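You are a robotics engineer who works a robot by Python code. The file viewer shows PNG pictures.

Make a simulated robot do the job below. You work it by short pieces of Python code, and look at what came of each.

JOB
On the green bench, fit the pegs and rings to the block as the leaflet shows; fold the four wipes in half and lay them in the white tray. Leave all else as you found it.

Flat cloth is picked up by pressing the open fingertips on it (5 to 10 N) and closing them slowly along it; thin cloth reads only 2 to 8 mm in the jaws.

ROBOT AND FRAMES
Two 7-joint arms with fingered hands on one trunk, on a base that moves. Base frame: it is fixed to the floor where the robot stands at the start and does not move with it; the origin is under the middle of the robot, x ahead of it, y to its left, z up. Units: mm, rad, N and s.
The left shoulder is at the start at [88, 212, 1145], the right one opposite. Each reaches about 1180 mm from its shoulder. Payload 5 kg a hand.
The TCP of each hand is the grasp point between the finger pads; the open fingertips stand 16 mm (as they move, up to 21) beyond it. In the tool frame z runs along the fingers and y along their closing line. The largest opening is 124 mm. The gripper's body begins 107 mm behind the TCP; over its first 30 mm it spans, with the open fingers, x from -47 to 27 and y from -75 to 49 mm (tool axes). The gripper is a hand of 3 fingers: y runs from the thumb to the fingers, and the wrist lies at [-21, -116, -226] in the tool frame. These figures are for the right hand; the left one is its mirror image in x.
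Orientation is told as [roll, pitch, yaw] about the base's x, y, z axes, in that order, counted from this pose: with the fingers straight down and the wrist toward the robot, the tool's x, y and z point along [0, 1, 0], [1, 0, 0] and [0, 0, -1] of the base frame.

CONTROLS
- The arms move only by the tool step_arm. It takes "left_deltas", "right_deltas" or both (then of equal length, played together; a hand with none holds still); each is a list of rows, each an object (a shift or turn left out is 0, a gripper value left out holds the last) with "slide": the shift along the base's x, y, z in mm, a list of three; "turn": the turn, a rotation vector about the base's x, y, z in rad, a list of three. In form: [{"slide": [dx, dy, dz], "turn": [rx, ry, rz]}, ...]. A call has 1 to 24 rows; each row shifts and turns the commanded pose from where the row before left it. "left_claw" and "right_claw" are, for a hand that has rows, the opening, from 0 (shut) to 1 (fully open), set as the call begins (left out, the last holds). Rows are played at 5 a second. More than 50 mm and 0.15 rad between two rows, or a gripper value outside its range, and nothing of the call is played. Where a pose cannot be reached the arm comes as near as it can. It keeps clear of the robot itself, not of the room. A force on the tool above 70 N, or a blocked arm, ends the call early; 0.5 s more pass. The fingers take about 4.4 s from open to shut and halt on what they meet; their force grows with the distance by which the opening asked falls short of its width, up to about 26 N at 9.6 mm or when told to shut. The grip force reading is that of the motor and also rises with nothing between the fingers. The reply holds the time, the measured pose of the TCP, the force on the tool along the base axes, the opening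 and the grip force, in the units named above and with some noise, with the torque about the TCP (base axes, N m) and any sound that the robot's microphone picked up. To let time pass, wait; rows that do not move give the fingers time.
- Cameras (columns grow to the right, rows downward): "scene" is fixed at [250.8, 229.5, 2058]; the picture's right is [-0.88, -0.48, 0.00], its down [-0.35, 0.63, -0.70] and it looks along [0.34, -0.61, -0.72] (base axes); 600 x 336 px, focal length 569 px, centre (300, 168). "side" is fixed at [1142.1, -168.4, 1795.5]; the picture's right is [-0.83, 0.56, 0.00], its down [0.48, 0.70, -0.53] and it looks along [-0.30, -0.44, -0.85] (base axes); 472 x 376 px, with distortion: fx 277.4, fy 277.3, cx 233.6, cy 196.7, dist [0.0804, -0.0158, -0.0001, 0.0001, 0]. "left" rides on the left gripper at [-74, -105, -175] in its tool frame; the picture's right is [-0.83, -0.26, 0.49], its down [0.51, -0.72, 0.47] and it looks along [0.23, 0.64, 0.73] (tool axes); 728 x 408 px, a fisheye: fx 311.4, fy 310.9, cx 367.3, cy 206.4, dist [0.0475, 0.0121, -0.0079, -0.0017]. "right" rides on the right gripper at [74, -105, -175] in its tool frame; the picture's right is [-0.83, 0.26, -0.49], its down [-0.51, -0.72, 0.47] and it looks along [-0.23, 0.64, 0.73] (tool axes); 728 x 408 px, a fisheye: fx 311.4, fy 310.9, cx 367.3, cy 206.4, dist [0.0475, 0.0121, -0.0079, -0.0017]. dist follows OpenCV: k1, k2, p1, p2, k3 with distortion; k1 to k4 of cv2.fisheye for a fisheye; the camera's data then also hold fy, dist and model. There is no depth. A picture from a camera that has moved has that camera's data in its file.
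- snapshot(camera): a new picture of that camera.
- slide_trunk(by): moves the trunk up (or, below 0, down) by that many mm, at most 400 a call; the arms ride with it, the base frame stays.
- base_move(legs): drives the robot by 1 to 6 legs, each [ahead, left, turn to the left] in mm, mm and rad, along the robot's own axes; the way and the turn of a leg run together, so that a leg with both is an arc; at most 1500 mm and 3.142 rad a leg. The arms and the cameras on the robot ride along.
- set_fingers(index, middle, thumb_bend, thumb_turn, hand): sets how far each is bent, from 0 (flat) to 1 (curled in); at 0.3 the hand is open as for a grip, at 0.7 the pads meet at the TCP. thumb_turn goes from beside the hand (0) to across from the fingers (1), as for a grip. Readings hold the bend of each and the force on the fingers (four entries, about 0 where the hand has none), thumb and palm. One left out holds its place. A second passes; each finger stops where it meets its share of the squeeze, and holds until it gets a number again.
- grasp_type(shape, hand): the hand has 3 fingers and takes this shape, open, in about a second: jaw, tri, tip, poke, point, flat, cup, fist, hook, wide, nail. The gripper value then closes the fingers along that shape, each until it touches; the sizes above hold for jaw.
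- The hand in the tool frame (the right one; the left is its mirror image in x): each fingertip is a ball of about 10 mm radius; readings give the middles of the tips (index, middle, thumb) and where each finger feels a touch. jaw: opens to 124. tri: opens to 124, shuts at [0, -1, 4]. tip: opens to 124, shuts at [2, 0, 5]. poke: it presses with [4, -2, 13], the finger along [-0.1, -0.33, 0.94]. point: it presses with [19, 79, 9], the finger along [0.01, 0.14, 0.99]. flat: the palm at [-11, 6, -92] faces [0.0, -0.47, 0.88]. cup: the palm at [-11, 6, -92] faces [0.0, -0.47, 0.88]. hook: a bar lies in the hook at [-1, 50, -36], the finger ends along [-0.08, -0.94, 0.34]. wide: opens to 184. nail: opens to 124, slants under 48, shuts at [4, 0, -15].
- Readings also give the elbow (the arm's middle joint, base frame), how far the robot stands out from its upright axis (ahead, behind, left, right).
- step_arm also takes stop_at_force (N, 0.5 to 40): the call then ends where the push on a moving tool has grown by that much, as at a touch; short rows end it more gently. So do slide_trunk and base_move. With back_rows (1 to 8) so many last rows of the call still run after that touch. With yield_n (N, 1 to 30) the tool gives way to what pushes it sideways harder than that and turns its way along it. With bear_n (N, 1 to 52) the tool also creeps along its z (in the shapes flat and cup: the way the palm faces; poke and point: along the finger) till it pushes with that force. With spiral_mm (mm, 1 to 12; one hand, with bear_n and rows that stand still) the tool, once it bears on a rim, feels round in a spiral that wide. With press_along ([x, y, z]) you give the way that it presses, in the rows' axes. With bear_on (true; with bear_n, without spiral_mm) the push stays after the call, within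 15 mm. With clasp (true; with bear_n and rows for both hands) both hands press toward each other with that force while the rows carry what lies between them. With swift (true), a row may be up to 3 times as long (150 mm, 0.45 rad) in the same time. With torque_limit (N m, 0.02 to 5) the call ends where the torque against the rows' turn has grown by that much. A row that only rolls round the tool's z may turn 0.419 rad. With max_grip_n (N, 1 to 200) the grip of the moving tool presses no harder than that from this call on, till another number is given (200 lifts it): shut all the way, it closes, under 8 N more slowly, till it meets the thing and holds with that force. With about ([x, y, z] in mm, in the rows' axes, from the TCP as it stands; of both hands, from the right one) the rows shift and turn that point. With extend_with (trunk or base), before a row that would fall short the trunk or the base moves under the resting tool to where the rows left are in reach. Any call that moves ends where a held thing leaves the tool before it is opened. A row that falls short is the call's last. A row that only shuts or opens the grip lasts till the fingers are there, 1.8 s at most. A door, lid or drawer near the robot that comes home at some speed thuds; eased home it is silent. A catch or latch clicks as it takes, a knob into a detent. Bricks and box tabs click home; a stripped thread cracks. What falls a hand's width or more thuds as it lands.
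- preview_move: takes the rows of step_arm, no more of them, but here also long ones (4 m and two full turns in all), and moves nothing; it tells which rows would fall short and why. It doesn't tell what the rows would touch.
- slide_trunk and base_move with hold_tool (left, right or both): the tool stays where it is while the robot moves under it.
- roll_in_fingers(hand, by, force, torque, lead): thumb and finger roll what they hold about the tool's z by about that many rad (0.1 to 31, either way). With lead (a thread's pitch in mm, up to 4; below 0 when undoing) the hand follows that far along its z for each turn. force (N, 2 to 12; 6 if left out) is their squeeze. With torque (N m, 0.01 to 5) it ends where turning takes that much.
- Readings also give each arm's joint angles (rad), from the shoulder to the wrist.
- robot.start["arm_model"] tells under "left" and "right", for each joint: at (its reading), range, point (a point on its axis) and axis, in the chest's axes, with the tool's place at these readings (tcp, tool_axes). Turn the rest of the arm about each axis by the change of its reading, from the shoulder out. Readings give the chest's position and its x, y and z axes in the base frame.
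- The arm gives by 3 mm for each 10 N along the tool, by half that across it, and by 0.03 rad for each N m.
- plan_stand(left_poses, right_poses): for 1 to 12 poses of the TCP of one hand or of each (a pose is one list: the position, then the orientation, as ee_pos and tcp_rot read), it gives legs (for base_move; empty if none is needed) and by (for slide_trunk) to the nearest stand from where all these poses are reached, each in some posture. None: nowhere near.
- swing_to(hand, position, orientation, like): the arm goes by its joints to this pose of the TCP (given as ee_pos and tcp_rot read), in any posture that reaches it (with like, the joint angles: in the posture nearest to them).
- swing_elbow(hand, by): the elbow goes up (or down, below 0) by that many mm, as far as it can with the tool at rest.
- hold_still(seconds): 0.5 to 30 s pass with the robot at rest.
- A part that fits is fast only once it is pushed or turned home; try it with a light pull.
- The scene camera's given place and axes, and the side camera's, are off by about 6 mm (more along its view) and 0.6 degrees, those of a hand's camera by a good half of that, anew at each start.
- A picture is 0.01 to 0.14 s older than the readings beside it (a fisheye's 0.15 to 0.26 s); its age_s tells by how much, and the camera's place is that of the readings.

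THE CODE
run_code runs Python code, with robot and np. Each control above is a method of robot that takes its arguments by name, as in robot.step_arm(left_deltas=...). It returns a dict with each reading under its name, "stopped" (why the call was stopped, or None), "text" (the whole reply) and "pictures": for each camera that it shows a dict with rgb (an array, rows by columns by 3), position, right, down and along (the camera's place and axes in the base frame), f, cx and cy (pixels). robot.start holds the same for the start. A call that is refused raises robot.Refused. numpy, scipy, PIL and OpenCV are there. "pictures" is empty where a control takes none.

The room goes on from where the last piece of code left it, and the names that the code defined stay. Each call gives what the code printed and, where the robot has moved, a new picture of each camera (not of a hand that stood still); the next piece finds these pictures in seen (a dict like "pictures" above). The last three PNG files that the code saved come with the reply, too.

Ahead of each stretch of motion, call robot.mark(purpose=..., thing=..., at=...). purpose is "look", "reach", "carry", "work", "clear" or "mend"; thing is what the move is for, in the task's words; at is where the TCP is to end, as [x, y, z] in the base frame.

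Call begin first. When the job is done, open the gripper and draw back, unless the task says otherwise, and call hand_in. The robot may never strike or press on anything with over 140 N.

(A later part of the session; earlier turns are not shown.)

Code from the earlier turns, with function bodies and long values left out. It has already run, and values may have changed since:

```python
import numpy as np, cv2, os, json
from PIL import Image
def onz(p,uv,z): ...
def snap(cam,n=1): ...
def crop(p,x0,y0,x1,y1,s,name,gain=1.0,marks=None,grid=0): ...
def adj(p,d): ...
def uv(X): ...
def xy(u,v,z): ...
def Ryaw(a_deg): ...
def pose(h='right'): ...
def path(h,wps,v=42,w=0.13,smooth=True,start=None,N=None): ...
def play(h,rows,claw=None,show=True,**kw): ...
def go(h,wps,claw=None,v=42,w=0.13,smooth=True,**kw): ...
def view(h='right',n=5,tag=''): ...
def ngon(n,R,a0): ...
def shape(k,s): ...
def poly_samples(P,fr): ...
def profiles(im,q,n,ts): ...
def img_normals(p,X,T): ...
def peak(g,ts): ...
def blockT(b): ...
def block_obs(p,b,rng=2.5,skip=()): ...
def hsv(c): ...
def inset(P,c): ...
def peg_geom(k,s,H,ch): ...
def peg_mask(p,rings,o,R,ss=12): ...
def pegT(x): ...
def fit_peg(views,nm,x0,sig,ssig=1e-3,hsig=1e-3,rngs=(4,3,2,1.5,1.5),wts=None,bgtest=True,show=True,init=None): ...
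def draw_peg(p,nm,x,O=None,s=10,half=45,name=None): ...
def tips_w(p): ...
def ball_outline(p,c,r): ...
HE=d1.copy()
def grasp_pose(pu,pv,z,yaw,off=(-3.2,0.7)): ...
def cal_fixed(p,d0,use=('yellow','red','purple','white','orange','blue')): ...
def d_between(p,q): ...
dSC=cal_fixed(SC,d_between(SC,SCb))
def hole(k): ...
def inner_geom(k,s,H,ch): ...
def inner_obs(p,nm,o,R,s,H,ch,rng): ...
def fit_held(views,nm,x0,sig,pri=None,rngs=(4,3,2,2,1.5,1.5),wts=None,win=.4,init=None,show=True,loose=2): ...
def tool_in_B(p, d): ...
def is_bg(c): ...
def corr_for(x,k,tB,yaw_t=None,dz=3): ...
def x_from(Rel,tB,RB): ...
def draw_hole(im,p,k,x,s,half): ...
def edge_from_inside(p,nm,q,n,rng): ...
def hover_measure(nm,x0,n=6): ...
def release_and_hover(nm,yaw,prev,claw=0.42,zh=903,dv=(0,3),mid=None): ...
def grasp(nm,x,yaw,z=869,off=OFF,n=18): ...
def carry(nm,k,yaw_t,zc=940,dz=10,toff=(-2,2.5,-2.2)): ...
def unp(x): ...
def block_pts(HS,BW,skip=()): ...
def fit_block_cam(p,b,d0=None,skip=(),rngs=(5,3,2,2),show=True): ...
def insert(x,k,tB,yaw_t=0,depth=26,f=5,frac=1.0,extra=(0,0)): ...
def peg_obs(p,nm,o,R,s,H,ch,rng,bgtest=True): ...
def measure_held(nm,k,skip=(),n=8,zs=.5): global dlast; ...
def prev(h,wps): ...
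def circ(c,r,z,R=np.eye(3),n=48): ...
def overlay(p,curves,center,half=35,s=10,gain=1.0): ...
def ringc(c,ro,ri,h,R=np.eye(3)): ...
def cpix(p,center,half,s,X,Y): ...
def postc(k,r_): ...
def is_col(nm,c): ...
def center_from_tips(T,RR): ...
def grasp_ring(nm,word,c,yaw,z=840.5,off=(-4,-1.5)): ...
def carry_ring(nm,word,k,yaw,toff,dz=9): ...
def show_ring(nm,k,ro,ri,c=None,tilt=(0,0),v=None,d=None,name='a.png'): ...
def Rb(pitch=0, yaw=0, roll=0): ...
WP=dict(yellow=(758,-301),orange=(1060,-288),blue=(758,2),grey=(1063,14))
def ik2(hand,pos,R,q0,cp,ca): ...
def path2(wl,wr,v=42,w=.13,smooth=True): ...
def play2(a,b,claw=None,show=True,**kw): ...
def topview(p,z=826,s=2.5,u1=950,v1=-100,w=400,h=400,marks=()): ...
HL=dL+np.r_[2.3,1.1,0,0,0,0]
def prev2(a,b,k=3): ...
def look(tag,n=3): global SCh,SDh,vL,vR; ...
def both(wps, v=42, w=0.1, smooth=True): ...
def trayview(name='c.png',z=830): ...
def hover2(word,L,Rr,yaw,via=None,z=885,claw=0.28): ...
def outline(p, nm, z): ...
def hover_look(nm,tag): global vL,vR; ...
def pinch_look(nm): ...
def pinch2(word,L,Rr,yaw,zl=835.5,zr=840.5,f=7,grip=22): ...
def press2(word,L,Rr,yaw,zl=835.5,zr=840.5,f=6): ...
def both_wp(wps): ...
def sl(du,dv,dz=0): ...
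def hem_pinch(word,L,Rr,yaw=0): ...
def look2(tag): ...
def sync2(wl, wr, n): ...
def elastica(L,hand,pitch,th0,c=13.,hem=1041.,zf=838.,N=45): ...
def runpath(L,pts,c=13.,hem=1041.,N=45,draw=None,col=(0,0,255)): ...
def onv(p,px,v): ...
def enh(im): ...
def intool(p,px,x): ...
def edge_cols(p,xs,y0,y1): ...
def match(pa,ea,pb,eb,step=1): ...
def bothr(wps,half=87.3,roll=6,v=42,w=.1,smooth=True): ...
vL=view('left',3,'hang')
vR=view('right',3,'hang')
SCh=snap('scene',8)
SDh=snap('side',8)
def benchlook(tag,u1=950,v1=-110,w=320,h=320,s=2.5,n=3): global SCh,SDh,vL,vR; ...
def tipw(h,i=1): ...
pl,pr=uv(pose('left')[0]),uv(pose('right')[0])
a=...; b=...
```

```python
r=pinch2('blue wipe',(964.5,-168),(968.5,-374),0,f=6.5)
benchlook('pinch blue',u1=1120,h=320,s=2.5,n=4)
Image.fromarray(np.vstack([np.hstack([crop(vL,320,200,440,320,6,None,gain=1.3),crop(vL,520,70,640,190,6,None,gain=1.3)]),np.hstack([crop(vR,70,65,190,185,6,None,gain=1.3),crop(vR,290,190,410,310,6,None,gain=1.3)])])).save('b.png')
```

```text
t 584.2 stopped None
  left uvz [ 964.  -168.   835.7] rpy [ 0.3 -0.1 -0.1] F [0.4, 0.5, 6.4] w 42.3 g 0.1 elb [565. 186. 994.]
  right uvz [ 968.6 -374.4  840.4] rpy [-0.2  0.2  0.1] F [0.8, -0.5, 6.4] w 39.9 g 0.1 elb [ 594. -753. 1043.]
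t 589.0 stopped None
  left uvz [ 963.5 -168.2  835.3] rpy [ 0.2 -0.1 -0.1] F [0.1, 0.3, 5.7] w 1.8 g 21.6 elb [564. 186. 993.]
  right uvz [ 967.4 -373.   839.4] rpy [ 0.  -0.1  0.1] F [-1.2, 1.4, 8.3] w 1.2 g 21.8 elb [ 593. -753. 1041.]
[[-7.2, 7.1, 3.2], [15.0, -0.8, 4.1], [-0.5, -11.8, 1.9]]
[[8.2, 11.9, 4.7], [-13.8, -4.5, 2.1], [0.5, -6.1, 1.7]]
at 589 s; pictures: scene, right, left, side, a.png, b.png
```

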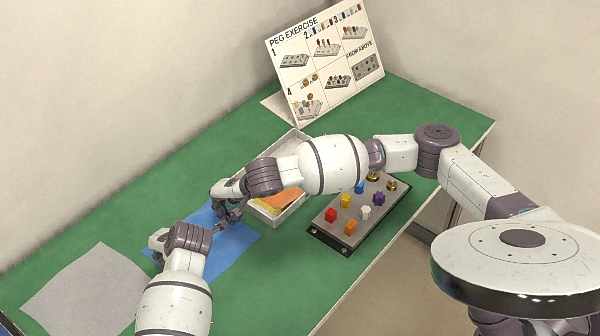

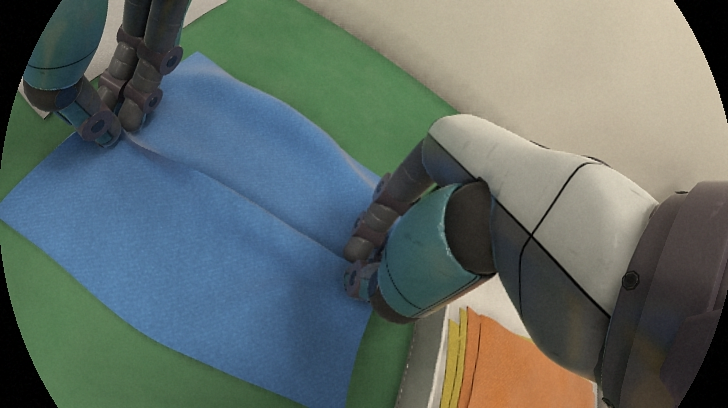

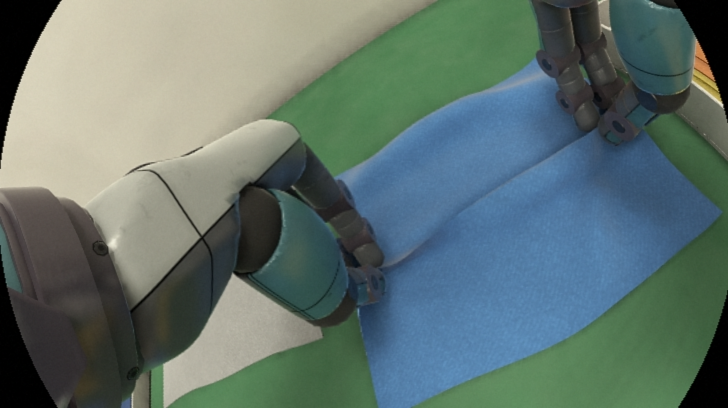

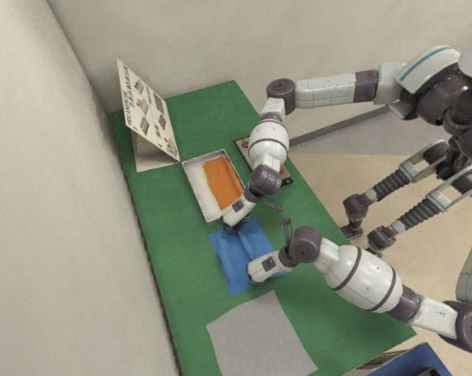

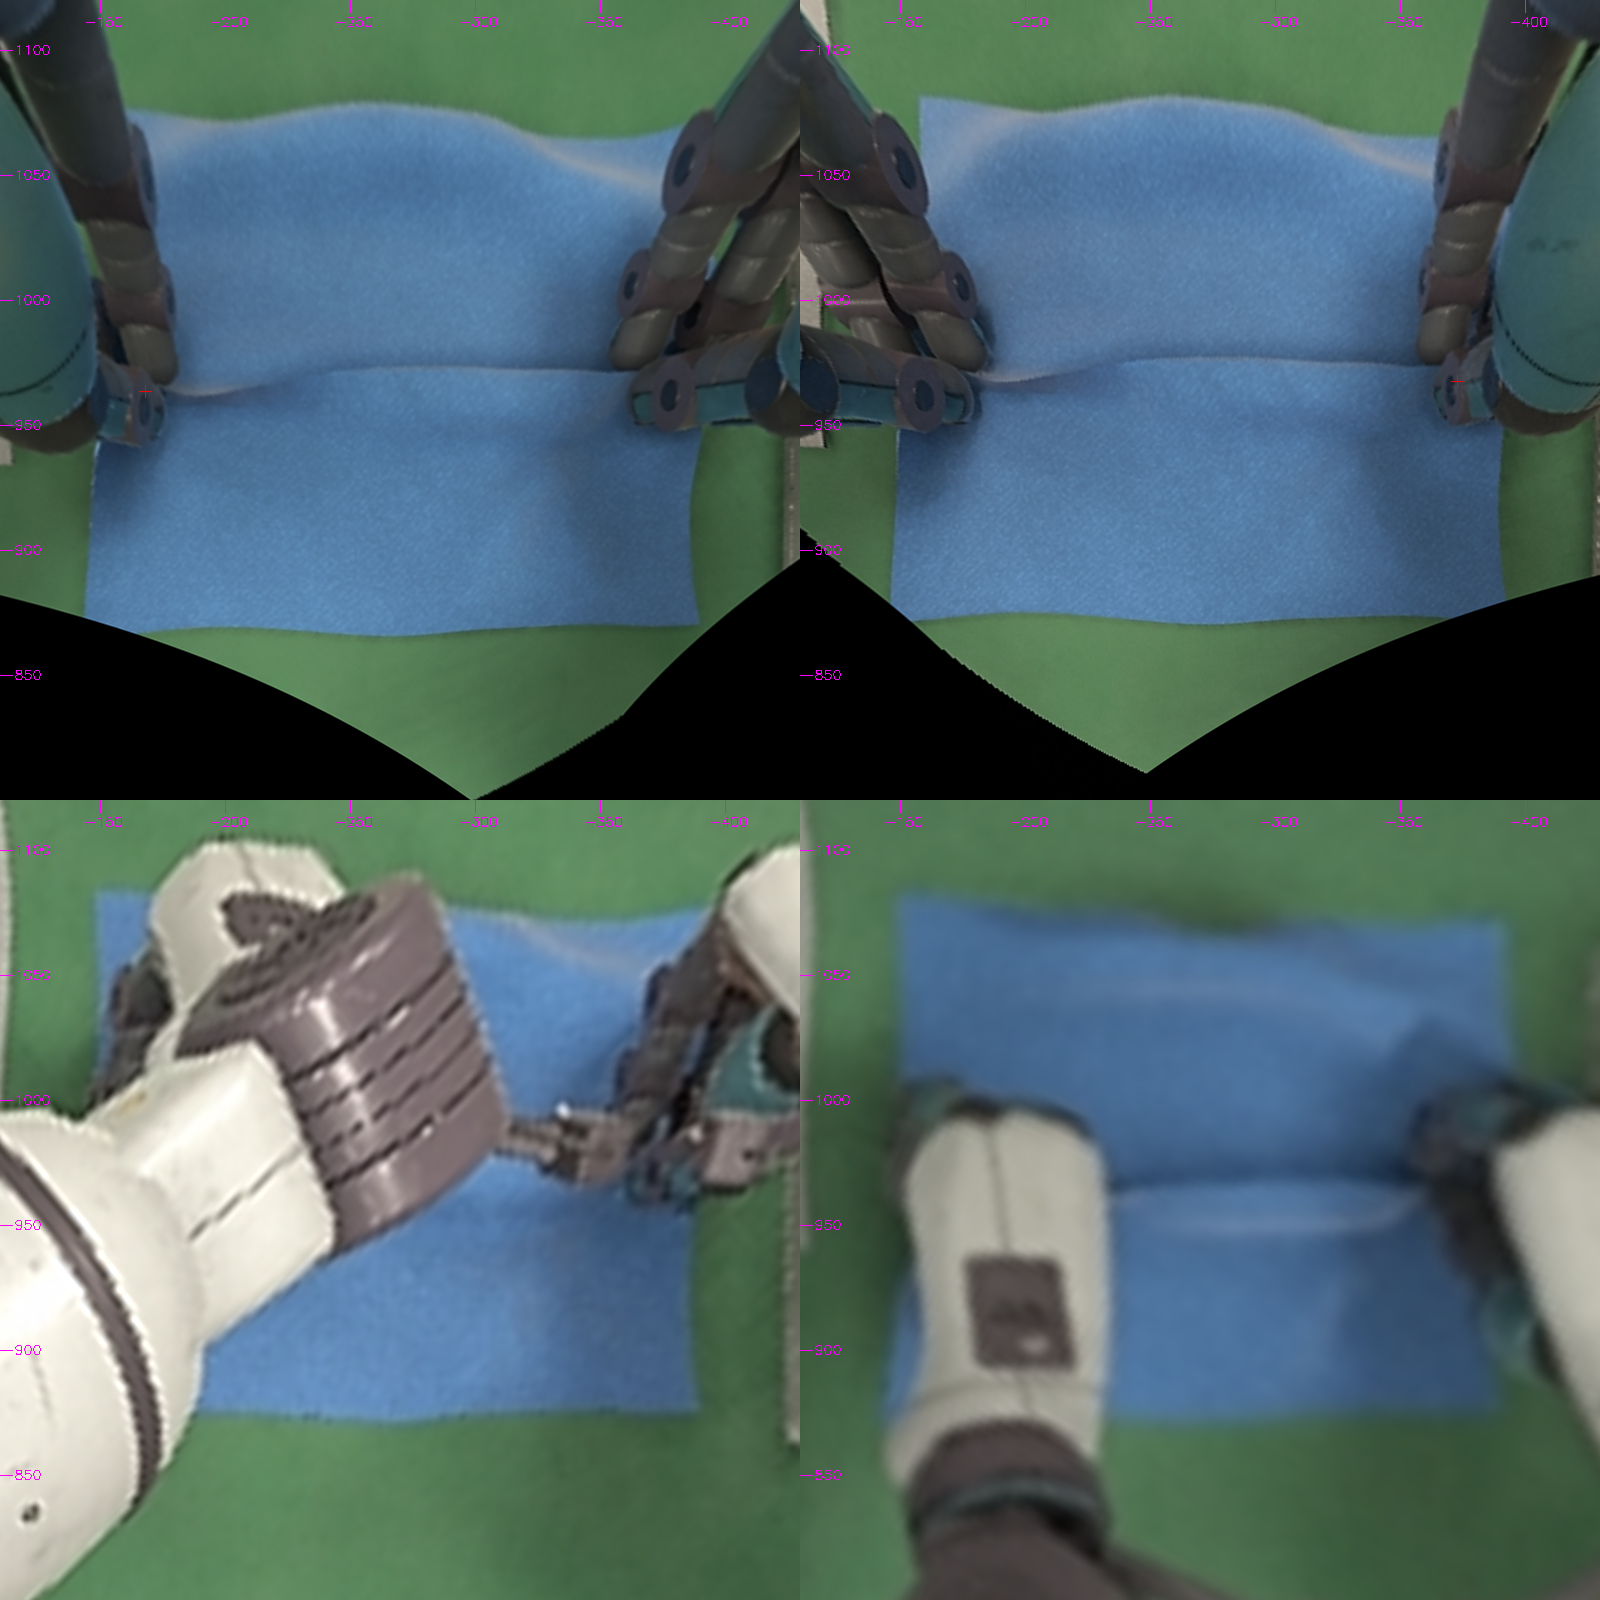

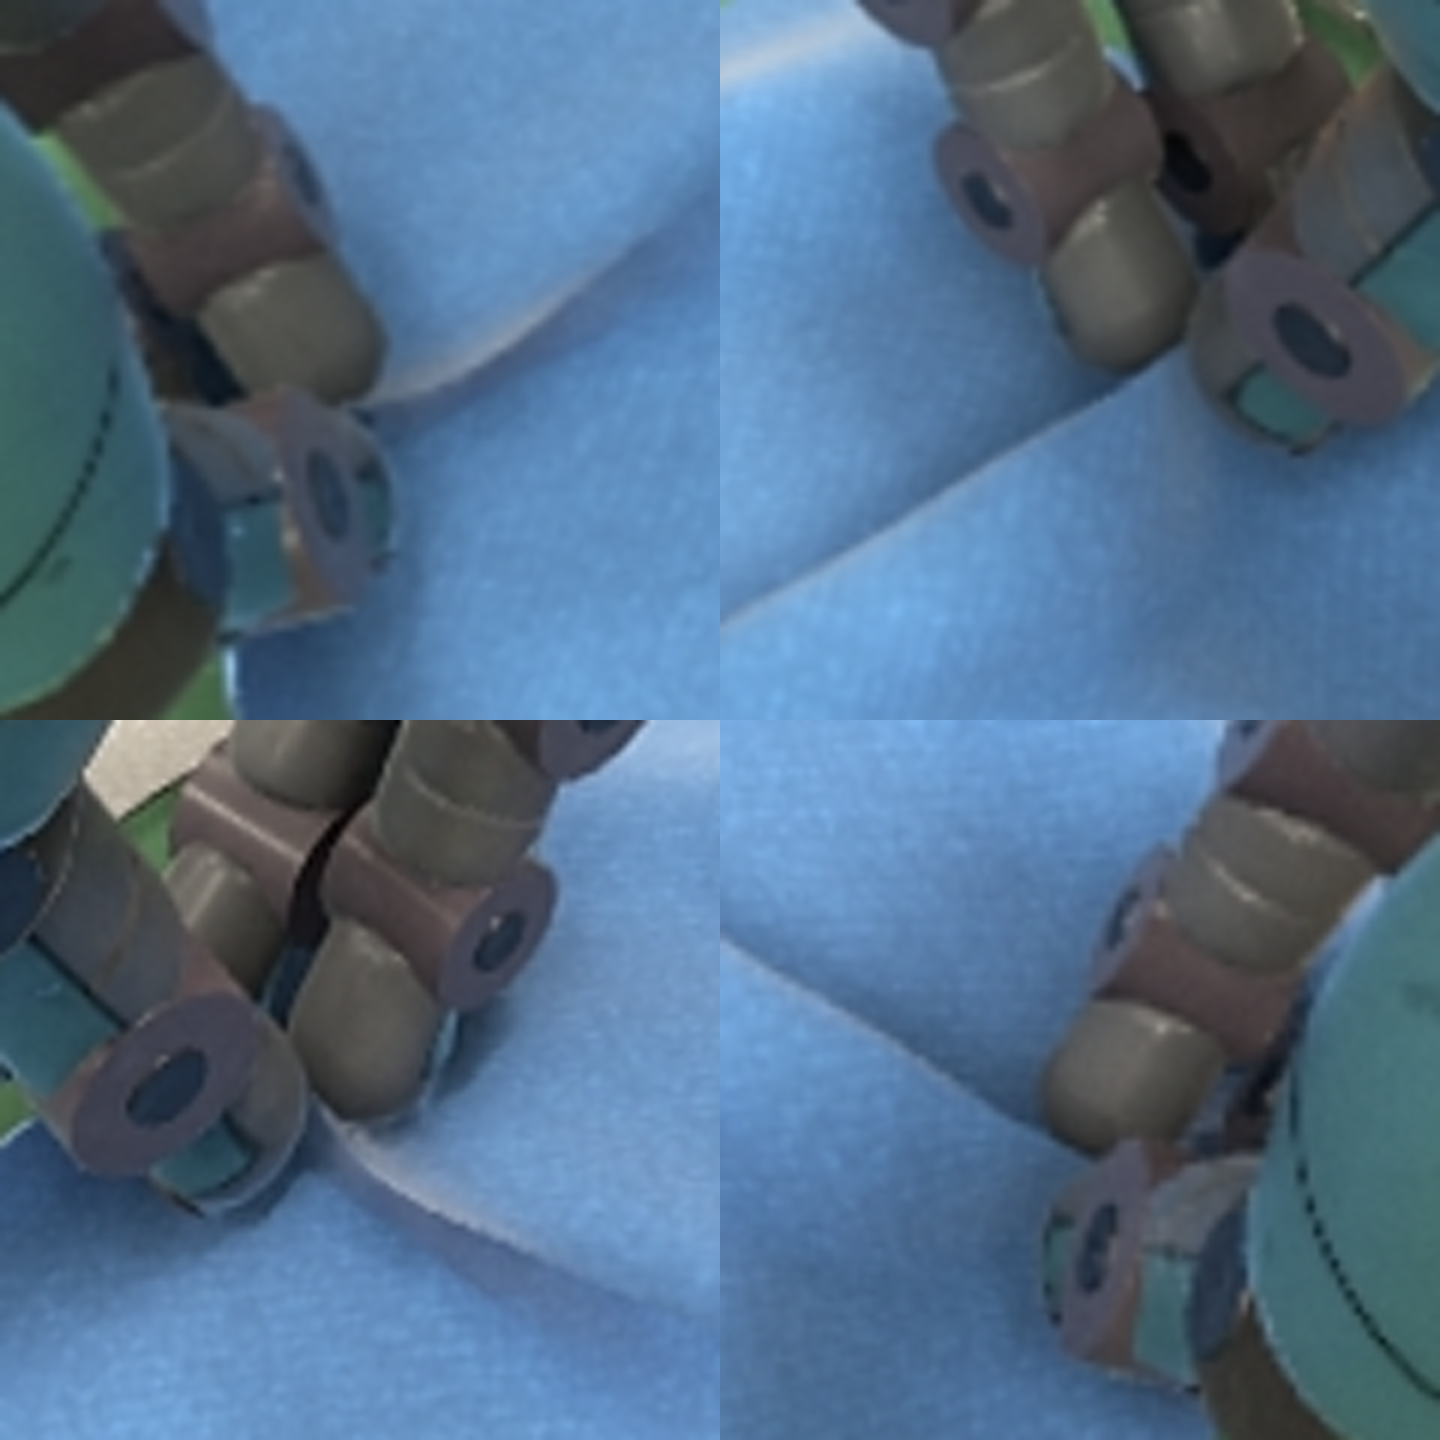

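```python
robot.mark(purpose='work',thing='blue wipe',at=list(xy(967.5,-373,880)))
rows=[dict(slide=[0,0,z]) for z in (2,2,1,0)]
r=play2(rows,rows,claw=0.0,show=False)
print(r['left_fingertips'],r['right_fingertips'])
rows=[dict(slide=[0,0,z]) for z in (4,6,8,10,8)]
r=play2(rows,rows)
print(r['left_fingertips'],r['right_fingertips'])
benchlook('lift blue',u1=1120,h=320,s=2.5,n=4)
Image.fromarray(np.vstack([np.hstack([crop(vL,320,200,440,320,6,None,gain=1.3),crop(vL,520,70,640,190,6,None,gain=1.3)]),np.hstack([crop(vR,70,65,190,185,6,None,gain=1.3),crop(vR,290,190,410,310,6,None,gain=1.3)])])).save('b.png')
```

```text
[[-6.8, 7.0, 4.2], [15.0, -0.8, 4.1], [-0.5, -11.8, 1.9]] [[8.2, 11.9, 4.7], [-13.0, -4.7, 0.4], [0.5, -6.1, 1.7]]
t 591.5 stopped None
  left uvz [ 964.1 -168.   872.2] rpy [ 0.3  0.  -0.2] F [-0.4, -0.4, 1.4] w 1.5 g 22.2 elb [ 570.  185. 1007.]
  right uvz [ 967.7 -374.4  875.9] rpy [-0.1  0.1  0.1] F [0.0, 0.6, 0.0] w 0.9 g 21.9 elb [ 596. -753. 1055.]
[[-6.8, 7.0, 4.2], [15.0, -0.8, 4.1], [-0.5, -11.1, 2.0]] [[8.2, 11.9, 4.7], [-13.0, -4.7, 0.4], [0.5, -6.1, 1.7]]
at 592 s; pictures: scene, right, left, side, a.png, b.png
```

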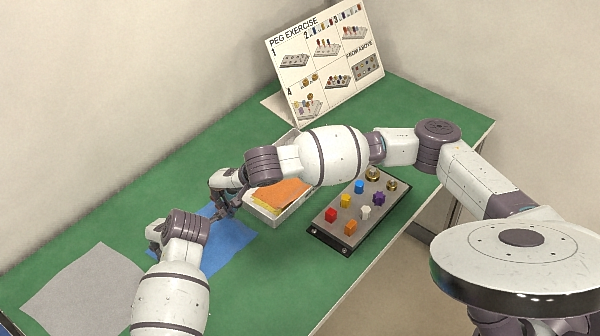

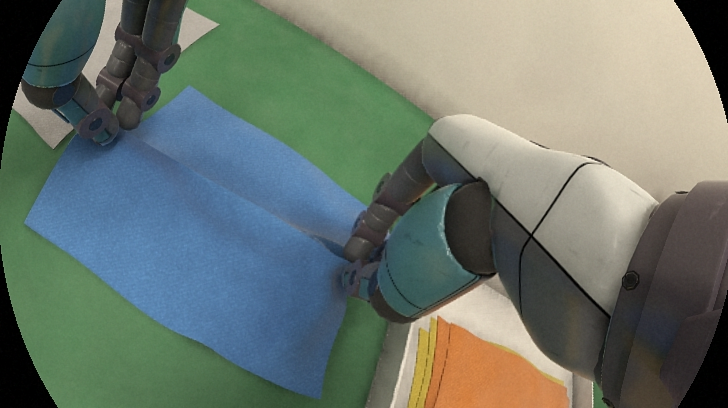

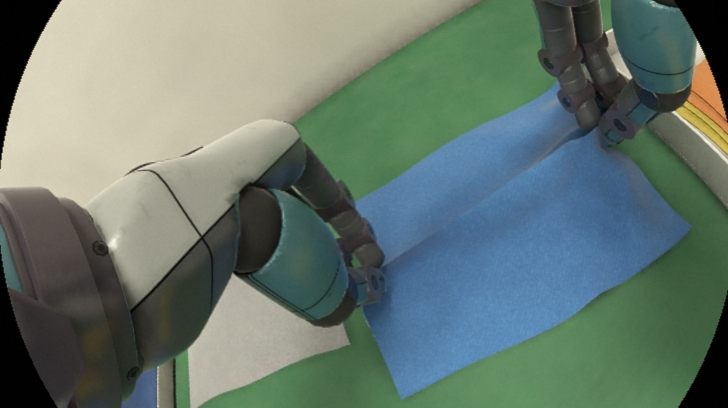

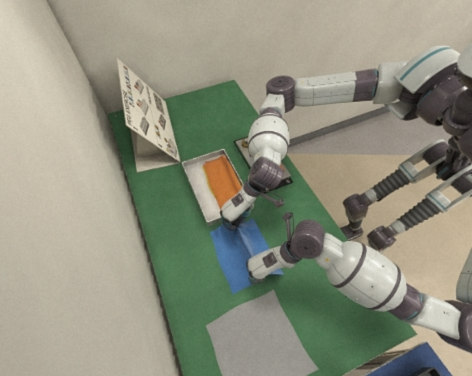

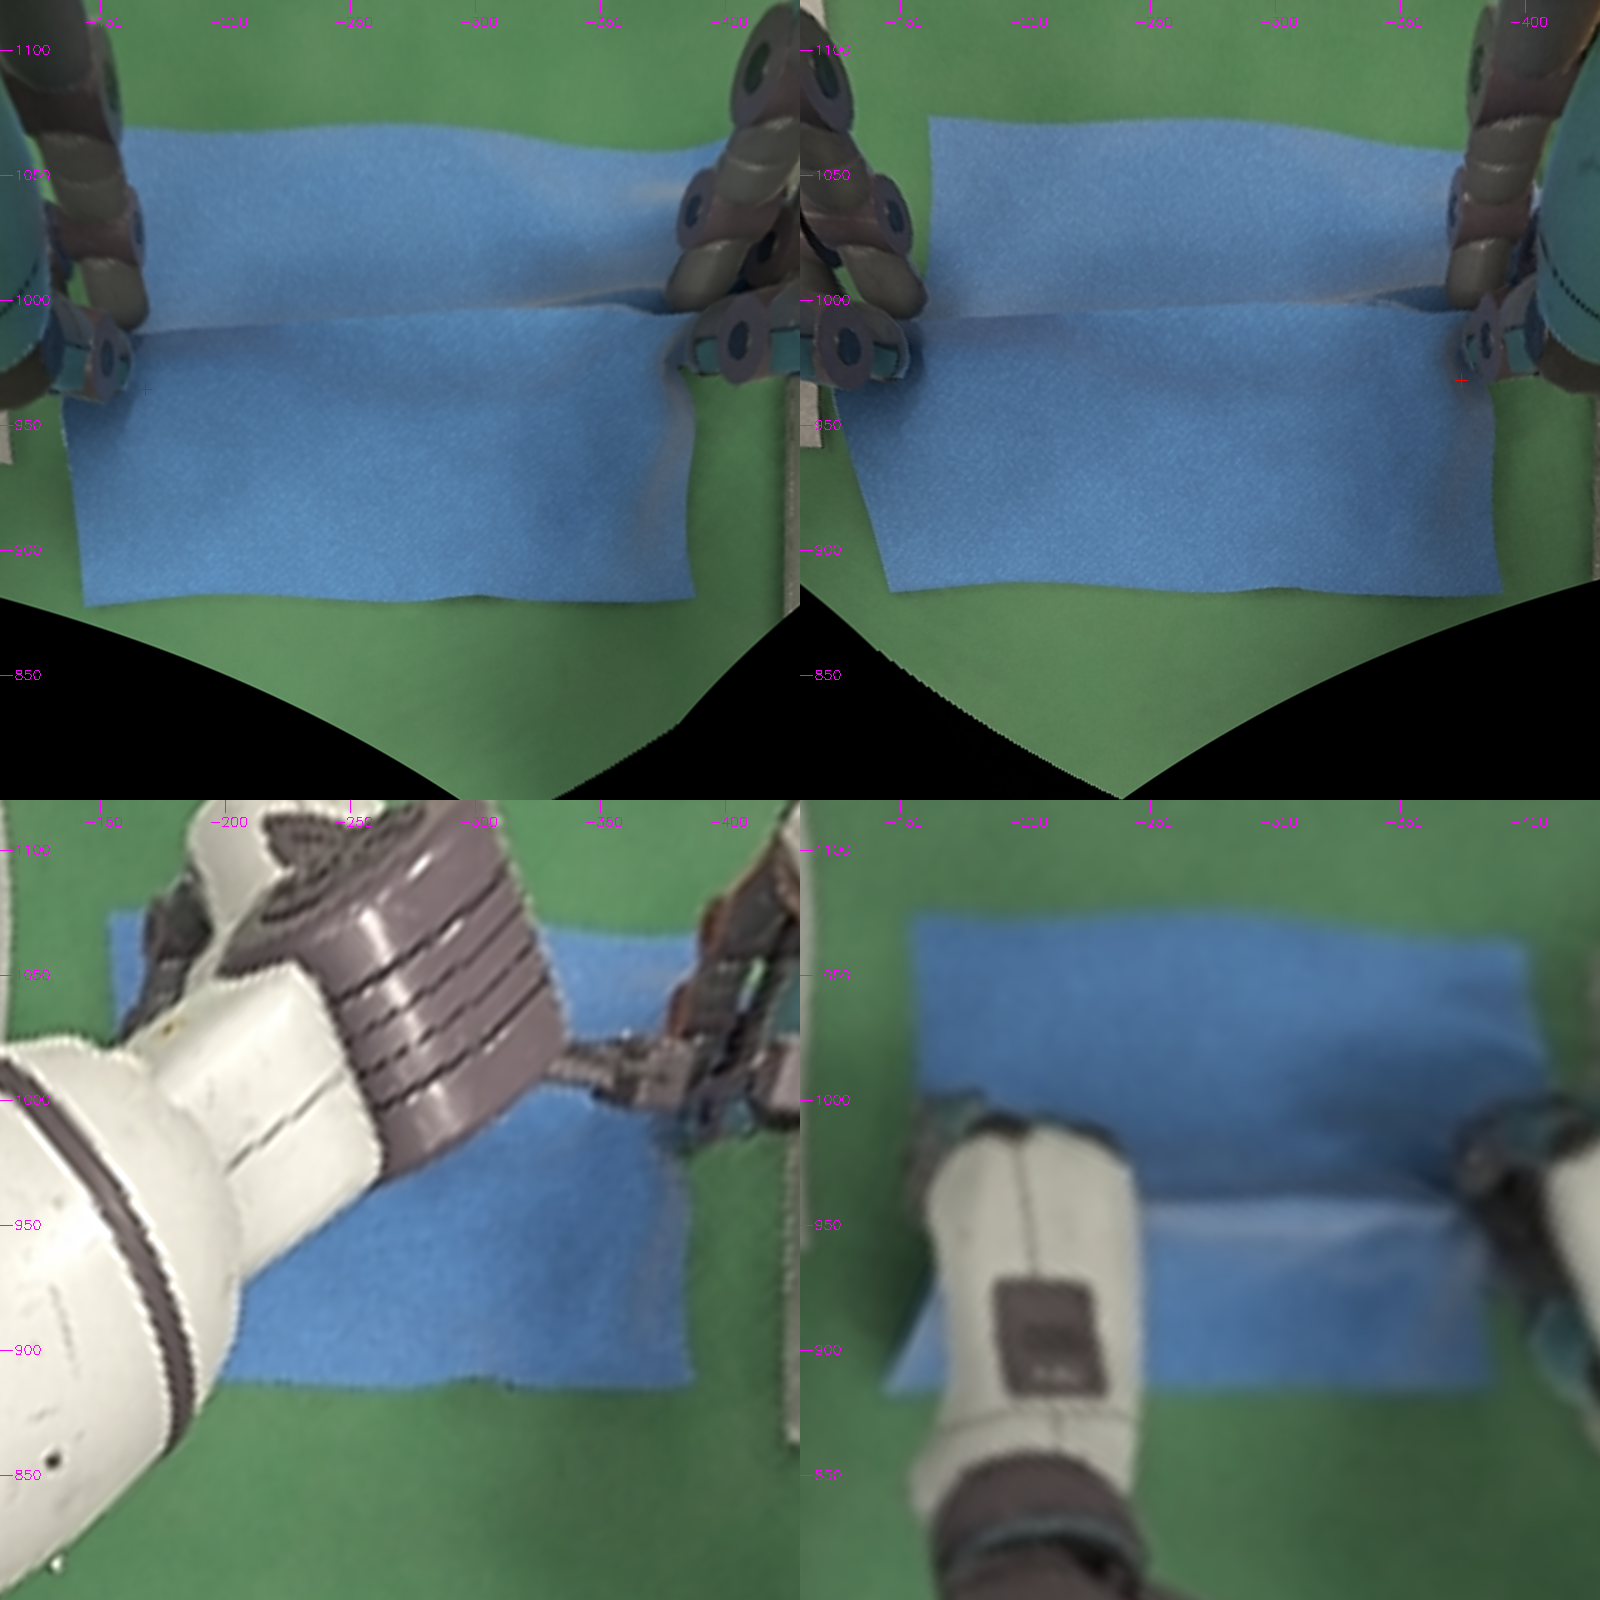

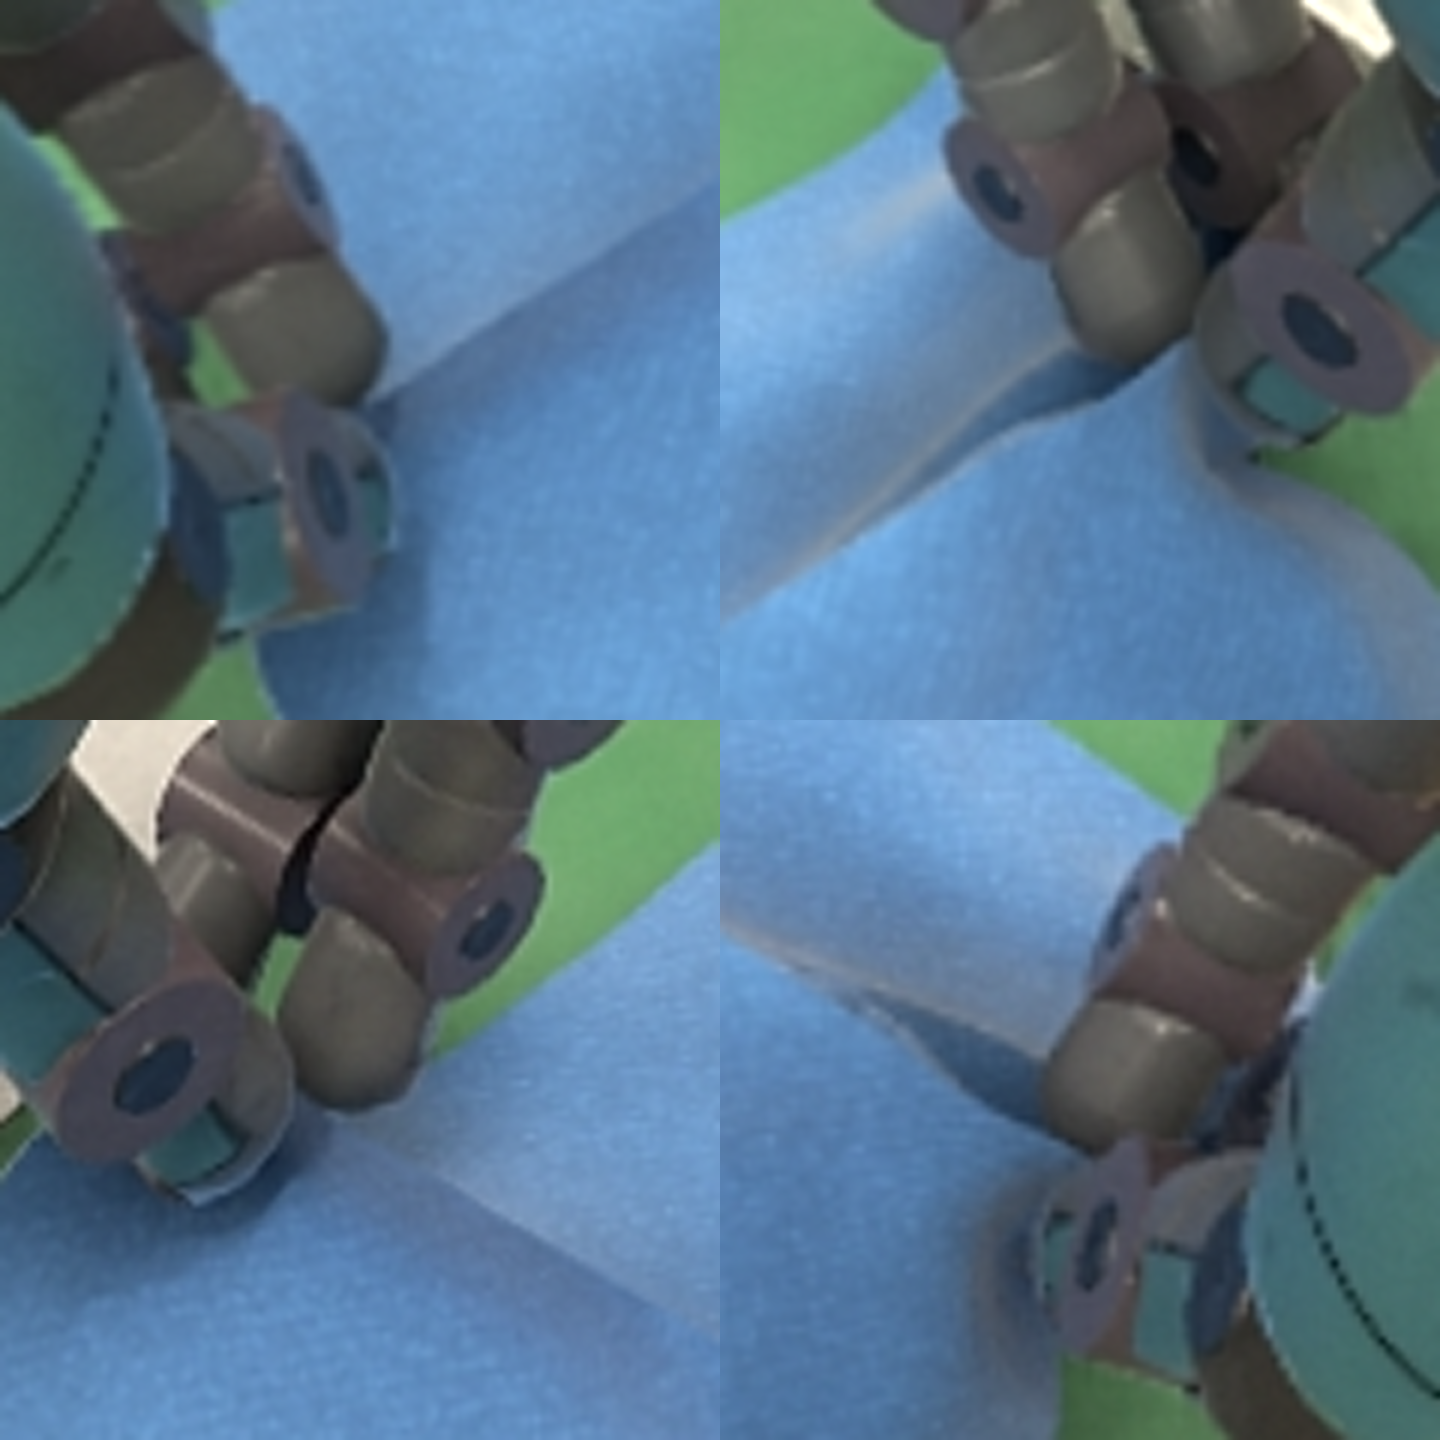

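```python
Image.fromarray(np.hstack([crop(vR,15,75,205,245,5,None,grid=10,gain=1.2),crop(vL,520,70,710,240,5,None,grid=10,gain=1.2)])).save('a.png')
Image.fromarray(np.hstack([crop(vL,330,240,440,408,5,None,grid=10,gain=1.2),crop(vR,290,240,400,408,5,None,grid=10,gain=1.2),cv2.resize(crop(SDh,200,205,290,300,9,None,grid=10,gain=1.3),(796,840))])).save('b.png')
```

```text
at 592 s; pictures: a.png, b.png
```

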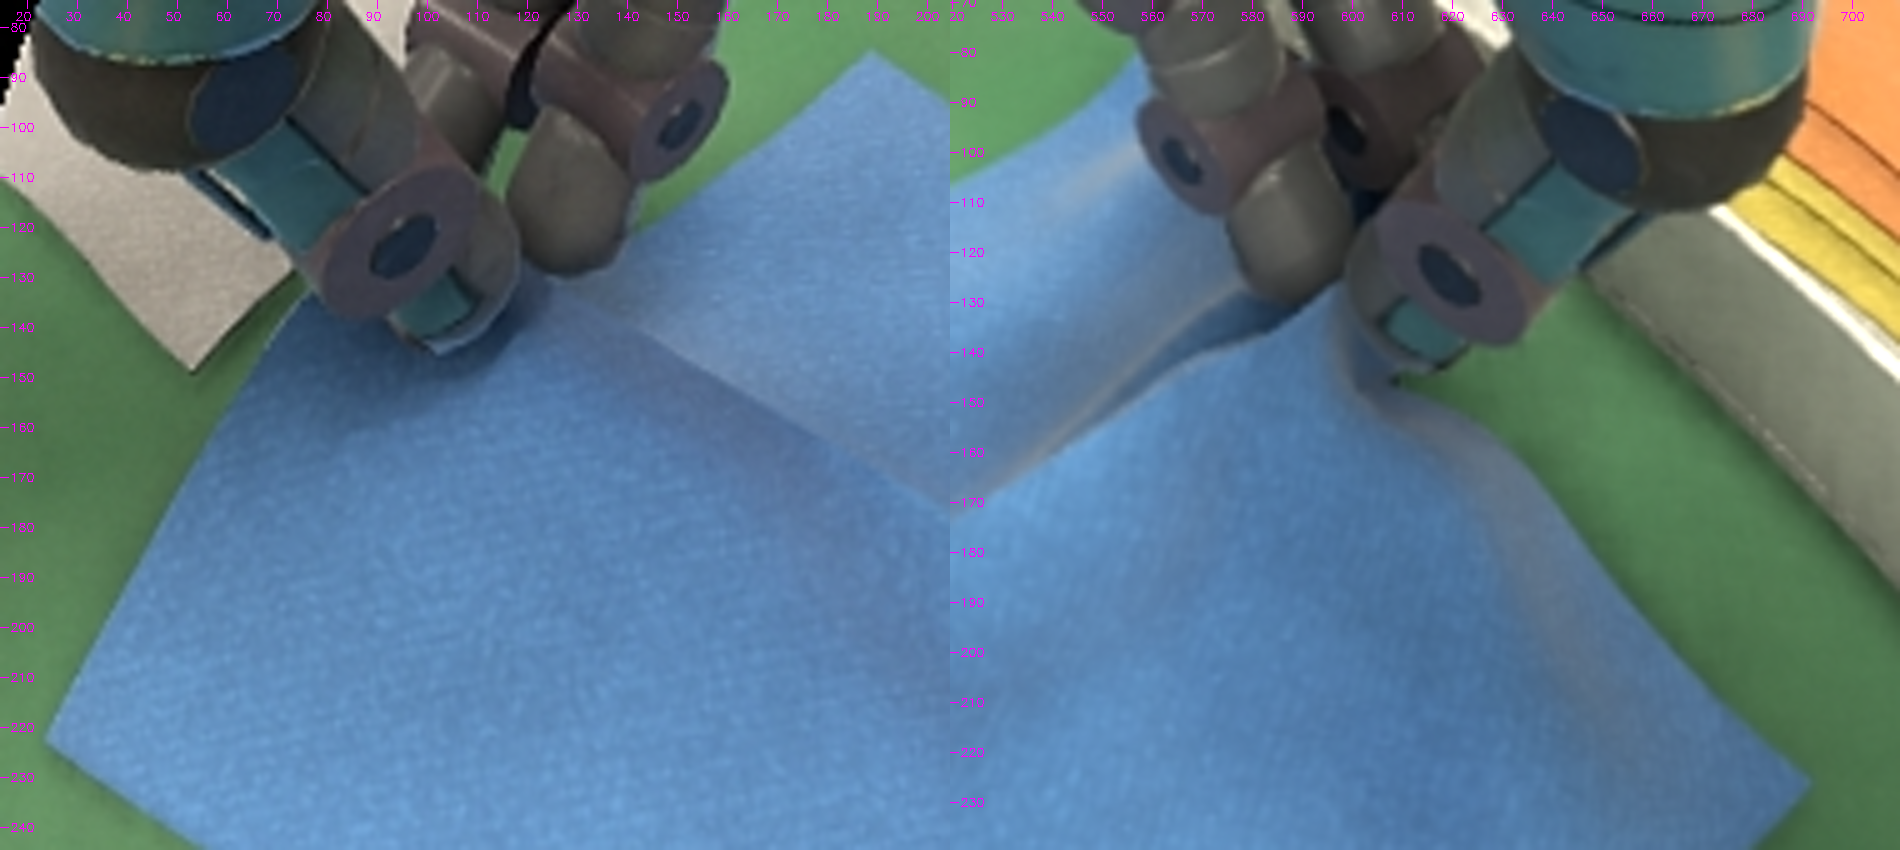

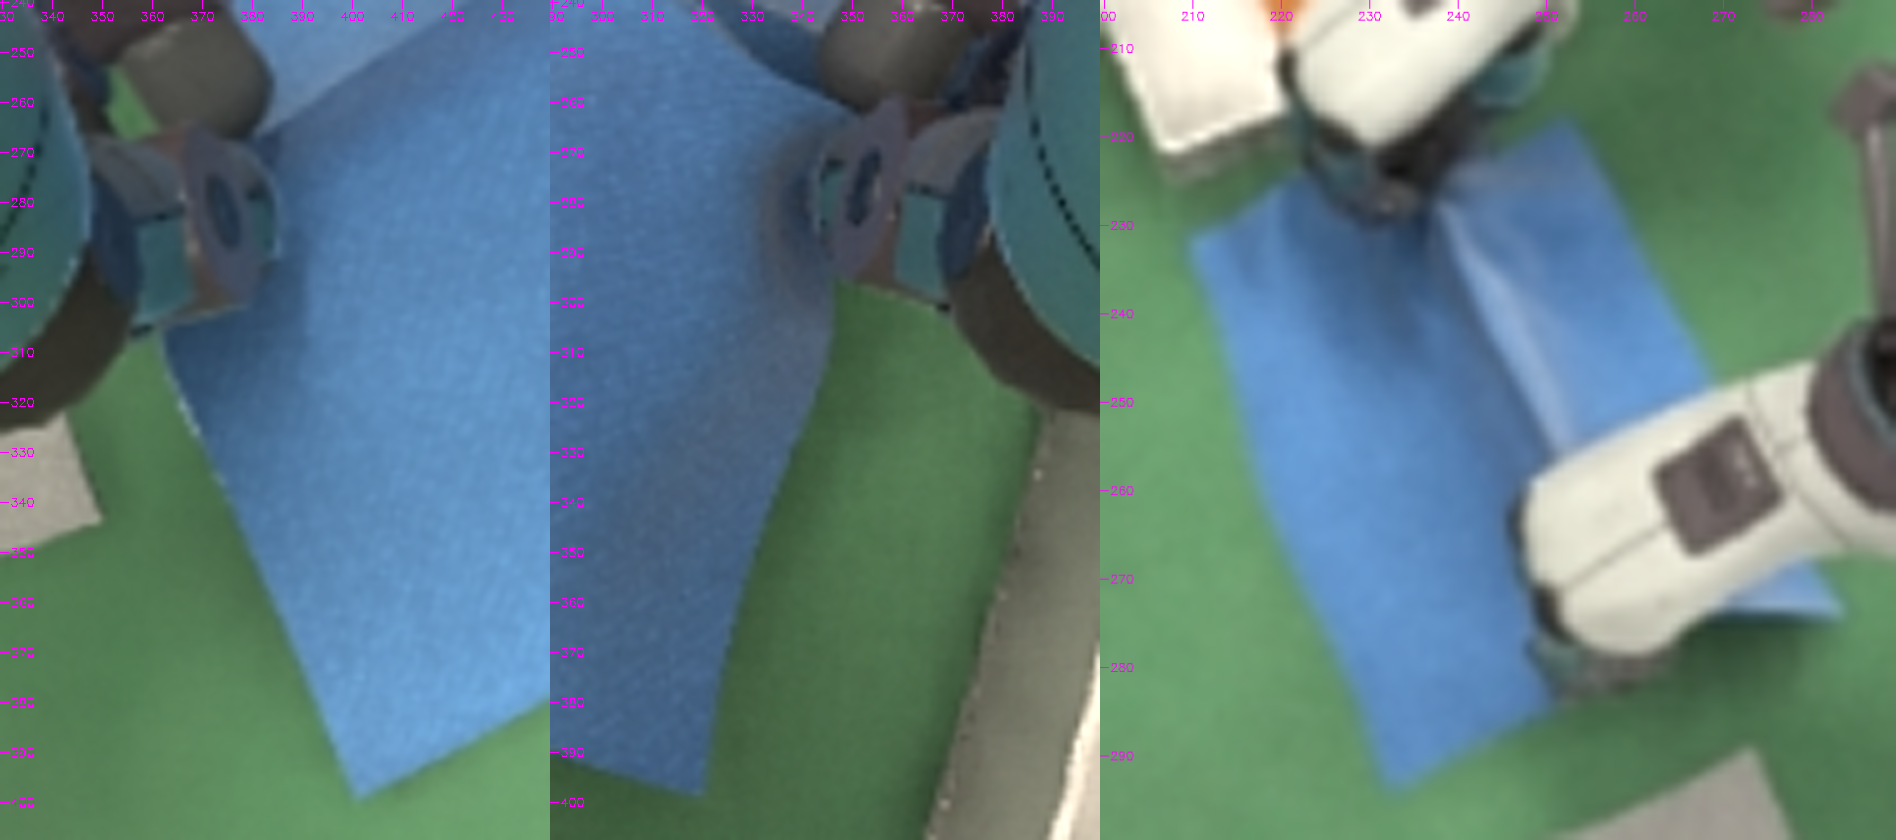

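```python
pL=adj(vL,HL); pR=adj(vR,HE); pL['position']=pL['position']+xy(4,-2.5,4)
def blue_edge(p,ys,x0,x1,side):
    im=p['rgb']; d=im[...,2]-im[...,1]; out=[]
    for y in ys:
        row=d[y,x0:x1]; m=row>8
        idx=np.where(m[1:]!=m[:-1])[0]
        if len(idx):
            i=idx[0] if side=='l' else idx[-1]
            out.append((x0+i+(8-row[i])/(row[i+1]-row[i]),y))
    return np.array(out)
e1=blue_edge(vL,range(309,399,1),355,420,'l'); e2=blue_edge(vR,range(134,222),20,80,'l')
print('near-left edge'); match(pL,e1,pR,e2,8)
e3=blue_edge(vR,range(300,398),300,352,'r'); e4=blue_edge(vL,range(149,226),606,695,'r')
print('near-right edge'); match(pR,e3,pL,e4,8)
print(tipw('left',0),tipw('left',1),tipw('left',2)); print(tipw('right',0),tipw('right',1),tipw('right',2))
```

```text
near-left edge
[362.5 309. ] [ 74.4 135.4] [ 943.9 -157.1  866.8]
[365.2 317. ] [ 69.1 142.5] [ 939.2 -155.6  863. ]
[368.8 325. ] [ 64.3 150.4] [ 934.  -154.8  859.3]
[372.7 333. ] [ 59.2 158.2] [ 928.2 -154.7  856.9]
[376.3 341. ] [ 54.4 166.2] [ 922.7 -154.1  853.6]
[379.5 349. ] [ 49.7 173.9] [ 917.4 -153.   849.9]
[383. 357.] [ 45.3 182.1] [ 912.1 -151.8  845.5]
[386.6 365. ] [ 40.7 190.1] [ 906.4 -151.   842.1]
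[390.1 373. ] [ 36.4 198.3] [ 900.8 -150.   838.1]
[393.4 381. ] [ 32.  206.3] [ 895.  -148.9  834.3]
[396.6 389. ] [ 27.8 214.3] [ 889.2 -147.3  829.7]
near-right edge
[345.1 300. ] [623.8 154.9] [ 956.4 -380.2  839.1]
[344.6 308. ] [629.9 159.8] [ 951.7 -383.2  835.7]
[342.7 316. ] [635.8 165.5] [ 945.9 -384.5  833.7]
[339.8 324. ] [641.2 172.2] [ 939.8 -385.2  831.4]
[336.6 332. ] [646.4 179.1] [ 933.7 -385.6  829.3]
[333.5 340. ] [651.7 185.9] [ 927.4 -386.   827.5]
[330.7 348. ] [657.2 192.3] [ 921.  -386.1  826.9]
[328.1 356. ] [662.8 198.6] [ 914.7 -386.5  826.2]
[326.1 364. ] [668.3 204.7] [ 908.8 -387.7  824.5]
[324.1 372. ] [674.  210.6] [ 902.7 -388.4  824.1]
[322.5 380. ] [680.  216.1] [ 896.6 -389.   824.7]
[321.4 388. ] [686.  221.2] [ 890.8 -390.2  824.6]
[ 971.048 -174.84   867.966] [ 963.335 -153.01   868.175] [ 952.973 -168.478  870.198]
[ 979.598 -366.21   871.168] [ 963.049 -387.439  875.522] [ 961.62  -373.943  874.212]
at 592 s; pictures: none, as the robot has not moved
```

```python
print(uv(onz(adj(SCh,dSC),[(259,102),(295,129)],825)).round())
HOFF=np.array([-1.8,102.3,-1.9])
robot.mark(purpose='carry',thing='blue wipe',at=list(xy(1110,-687,992)))
a,b=both([(966,-271,900,0,12),(968,-272,960,0,16),(980,-285,1012,0,18),(1050,-450,1020,0,26),(1100,-570,1014,0,22),(1108,-585,990,0,14)])
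prev2(a,b); r=play2(a,b)
print(r['left_fingertips'],r['right_fingertips'])
vL=view('left',3,'hang'); vR=view('right',3,'hang'); SCh=snap('scene',4); SDh=snap('side',4)
Image.fromarray(np.hstack([crop(SCh,170,70,330,230,5,None,grid=20),crop(SDh,130,130,230,230,8,None,grid=20)])).save('a.png')
Image.fromarray(np.hstack([crop(vL,320,100,660,400,2.6,None,grid=20),crop(vR,70,100,410,400,2.6,None,grid=20)])).save('b.png')
```

```text
[[1252. -798.  825.]
 [1073. -770.  825.]]
26 every row is in reach
left fingertips at the last pose, as now bent (base frame): [[1000.0, -693.0, 985.0], [996.0, -670.0, 984.0], [983.0, -684.0, 987.0]]
right fingertips at the last pose, as now bent (base frame): [[972.0, -881.0, 988.0], [952.0, -899.0, 991.0], [952.0, -884.0, 991.0]]
t 598.3 stopped None
  left uvz [1106.3 -482.   989. ] rpy [-0.1 -0.1  0.3] F [-0.2, -0.4, 1.9] w 1.5 g 21.9 elb [ 670. -160. 1158.]
  right uvz [1110.5 -686.6  992.5] rpy [-0.1  0.  -0.2] F [-0.1, 0.5, 0.1] w 0.9 g 21.8 elb [ 572. -802. 1122.]
[[-6.8, 7.0, 4.2], [15.0, -0.8, 4.1], [-0.5, -11.1, 2.0]] [[8.2, 11.9, 4.7], [-13.0, -4.7, 0.4], [0.5, -6.1, 1.7]]
at 601 s; pictures: scene, right, left, side, a.png, b.png
```

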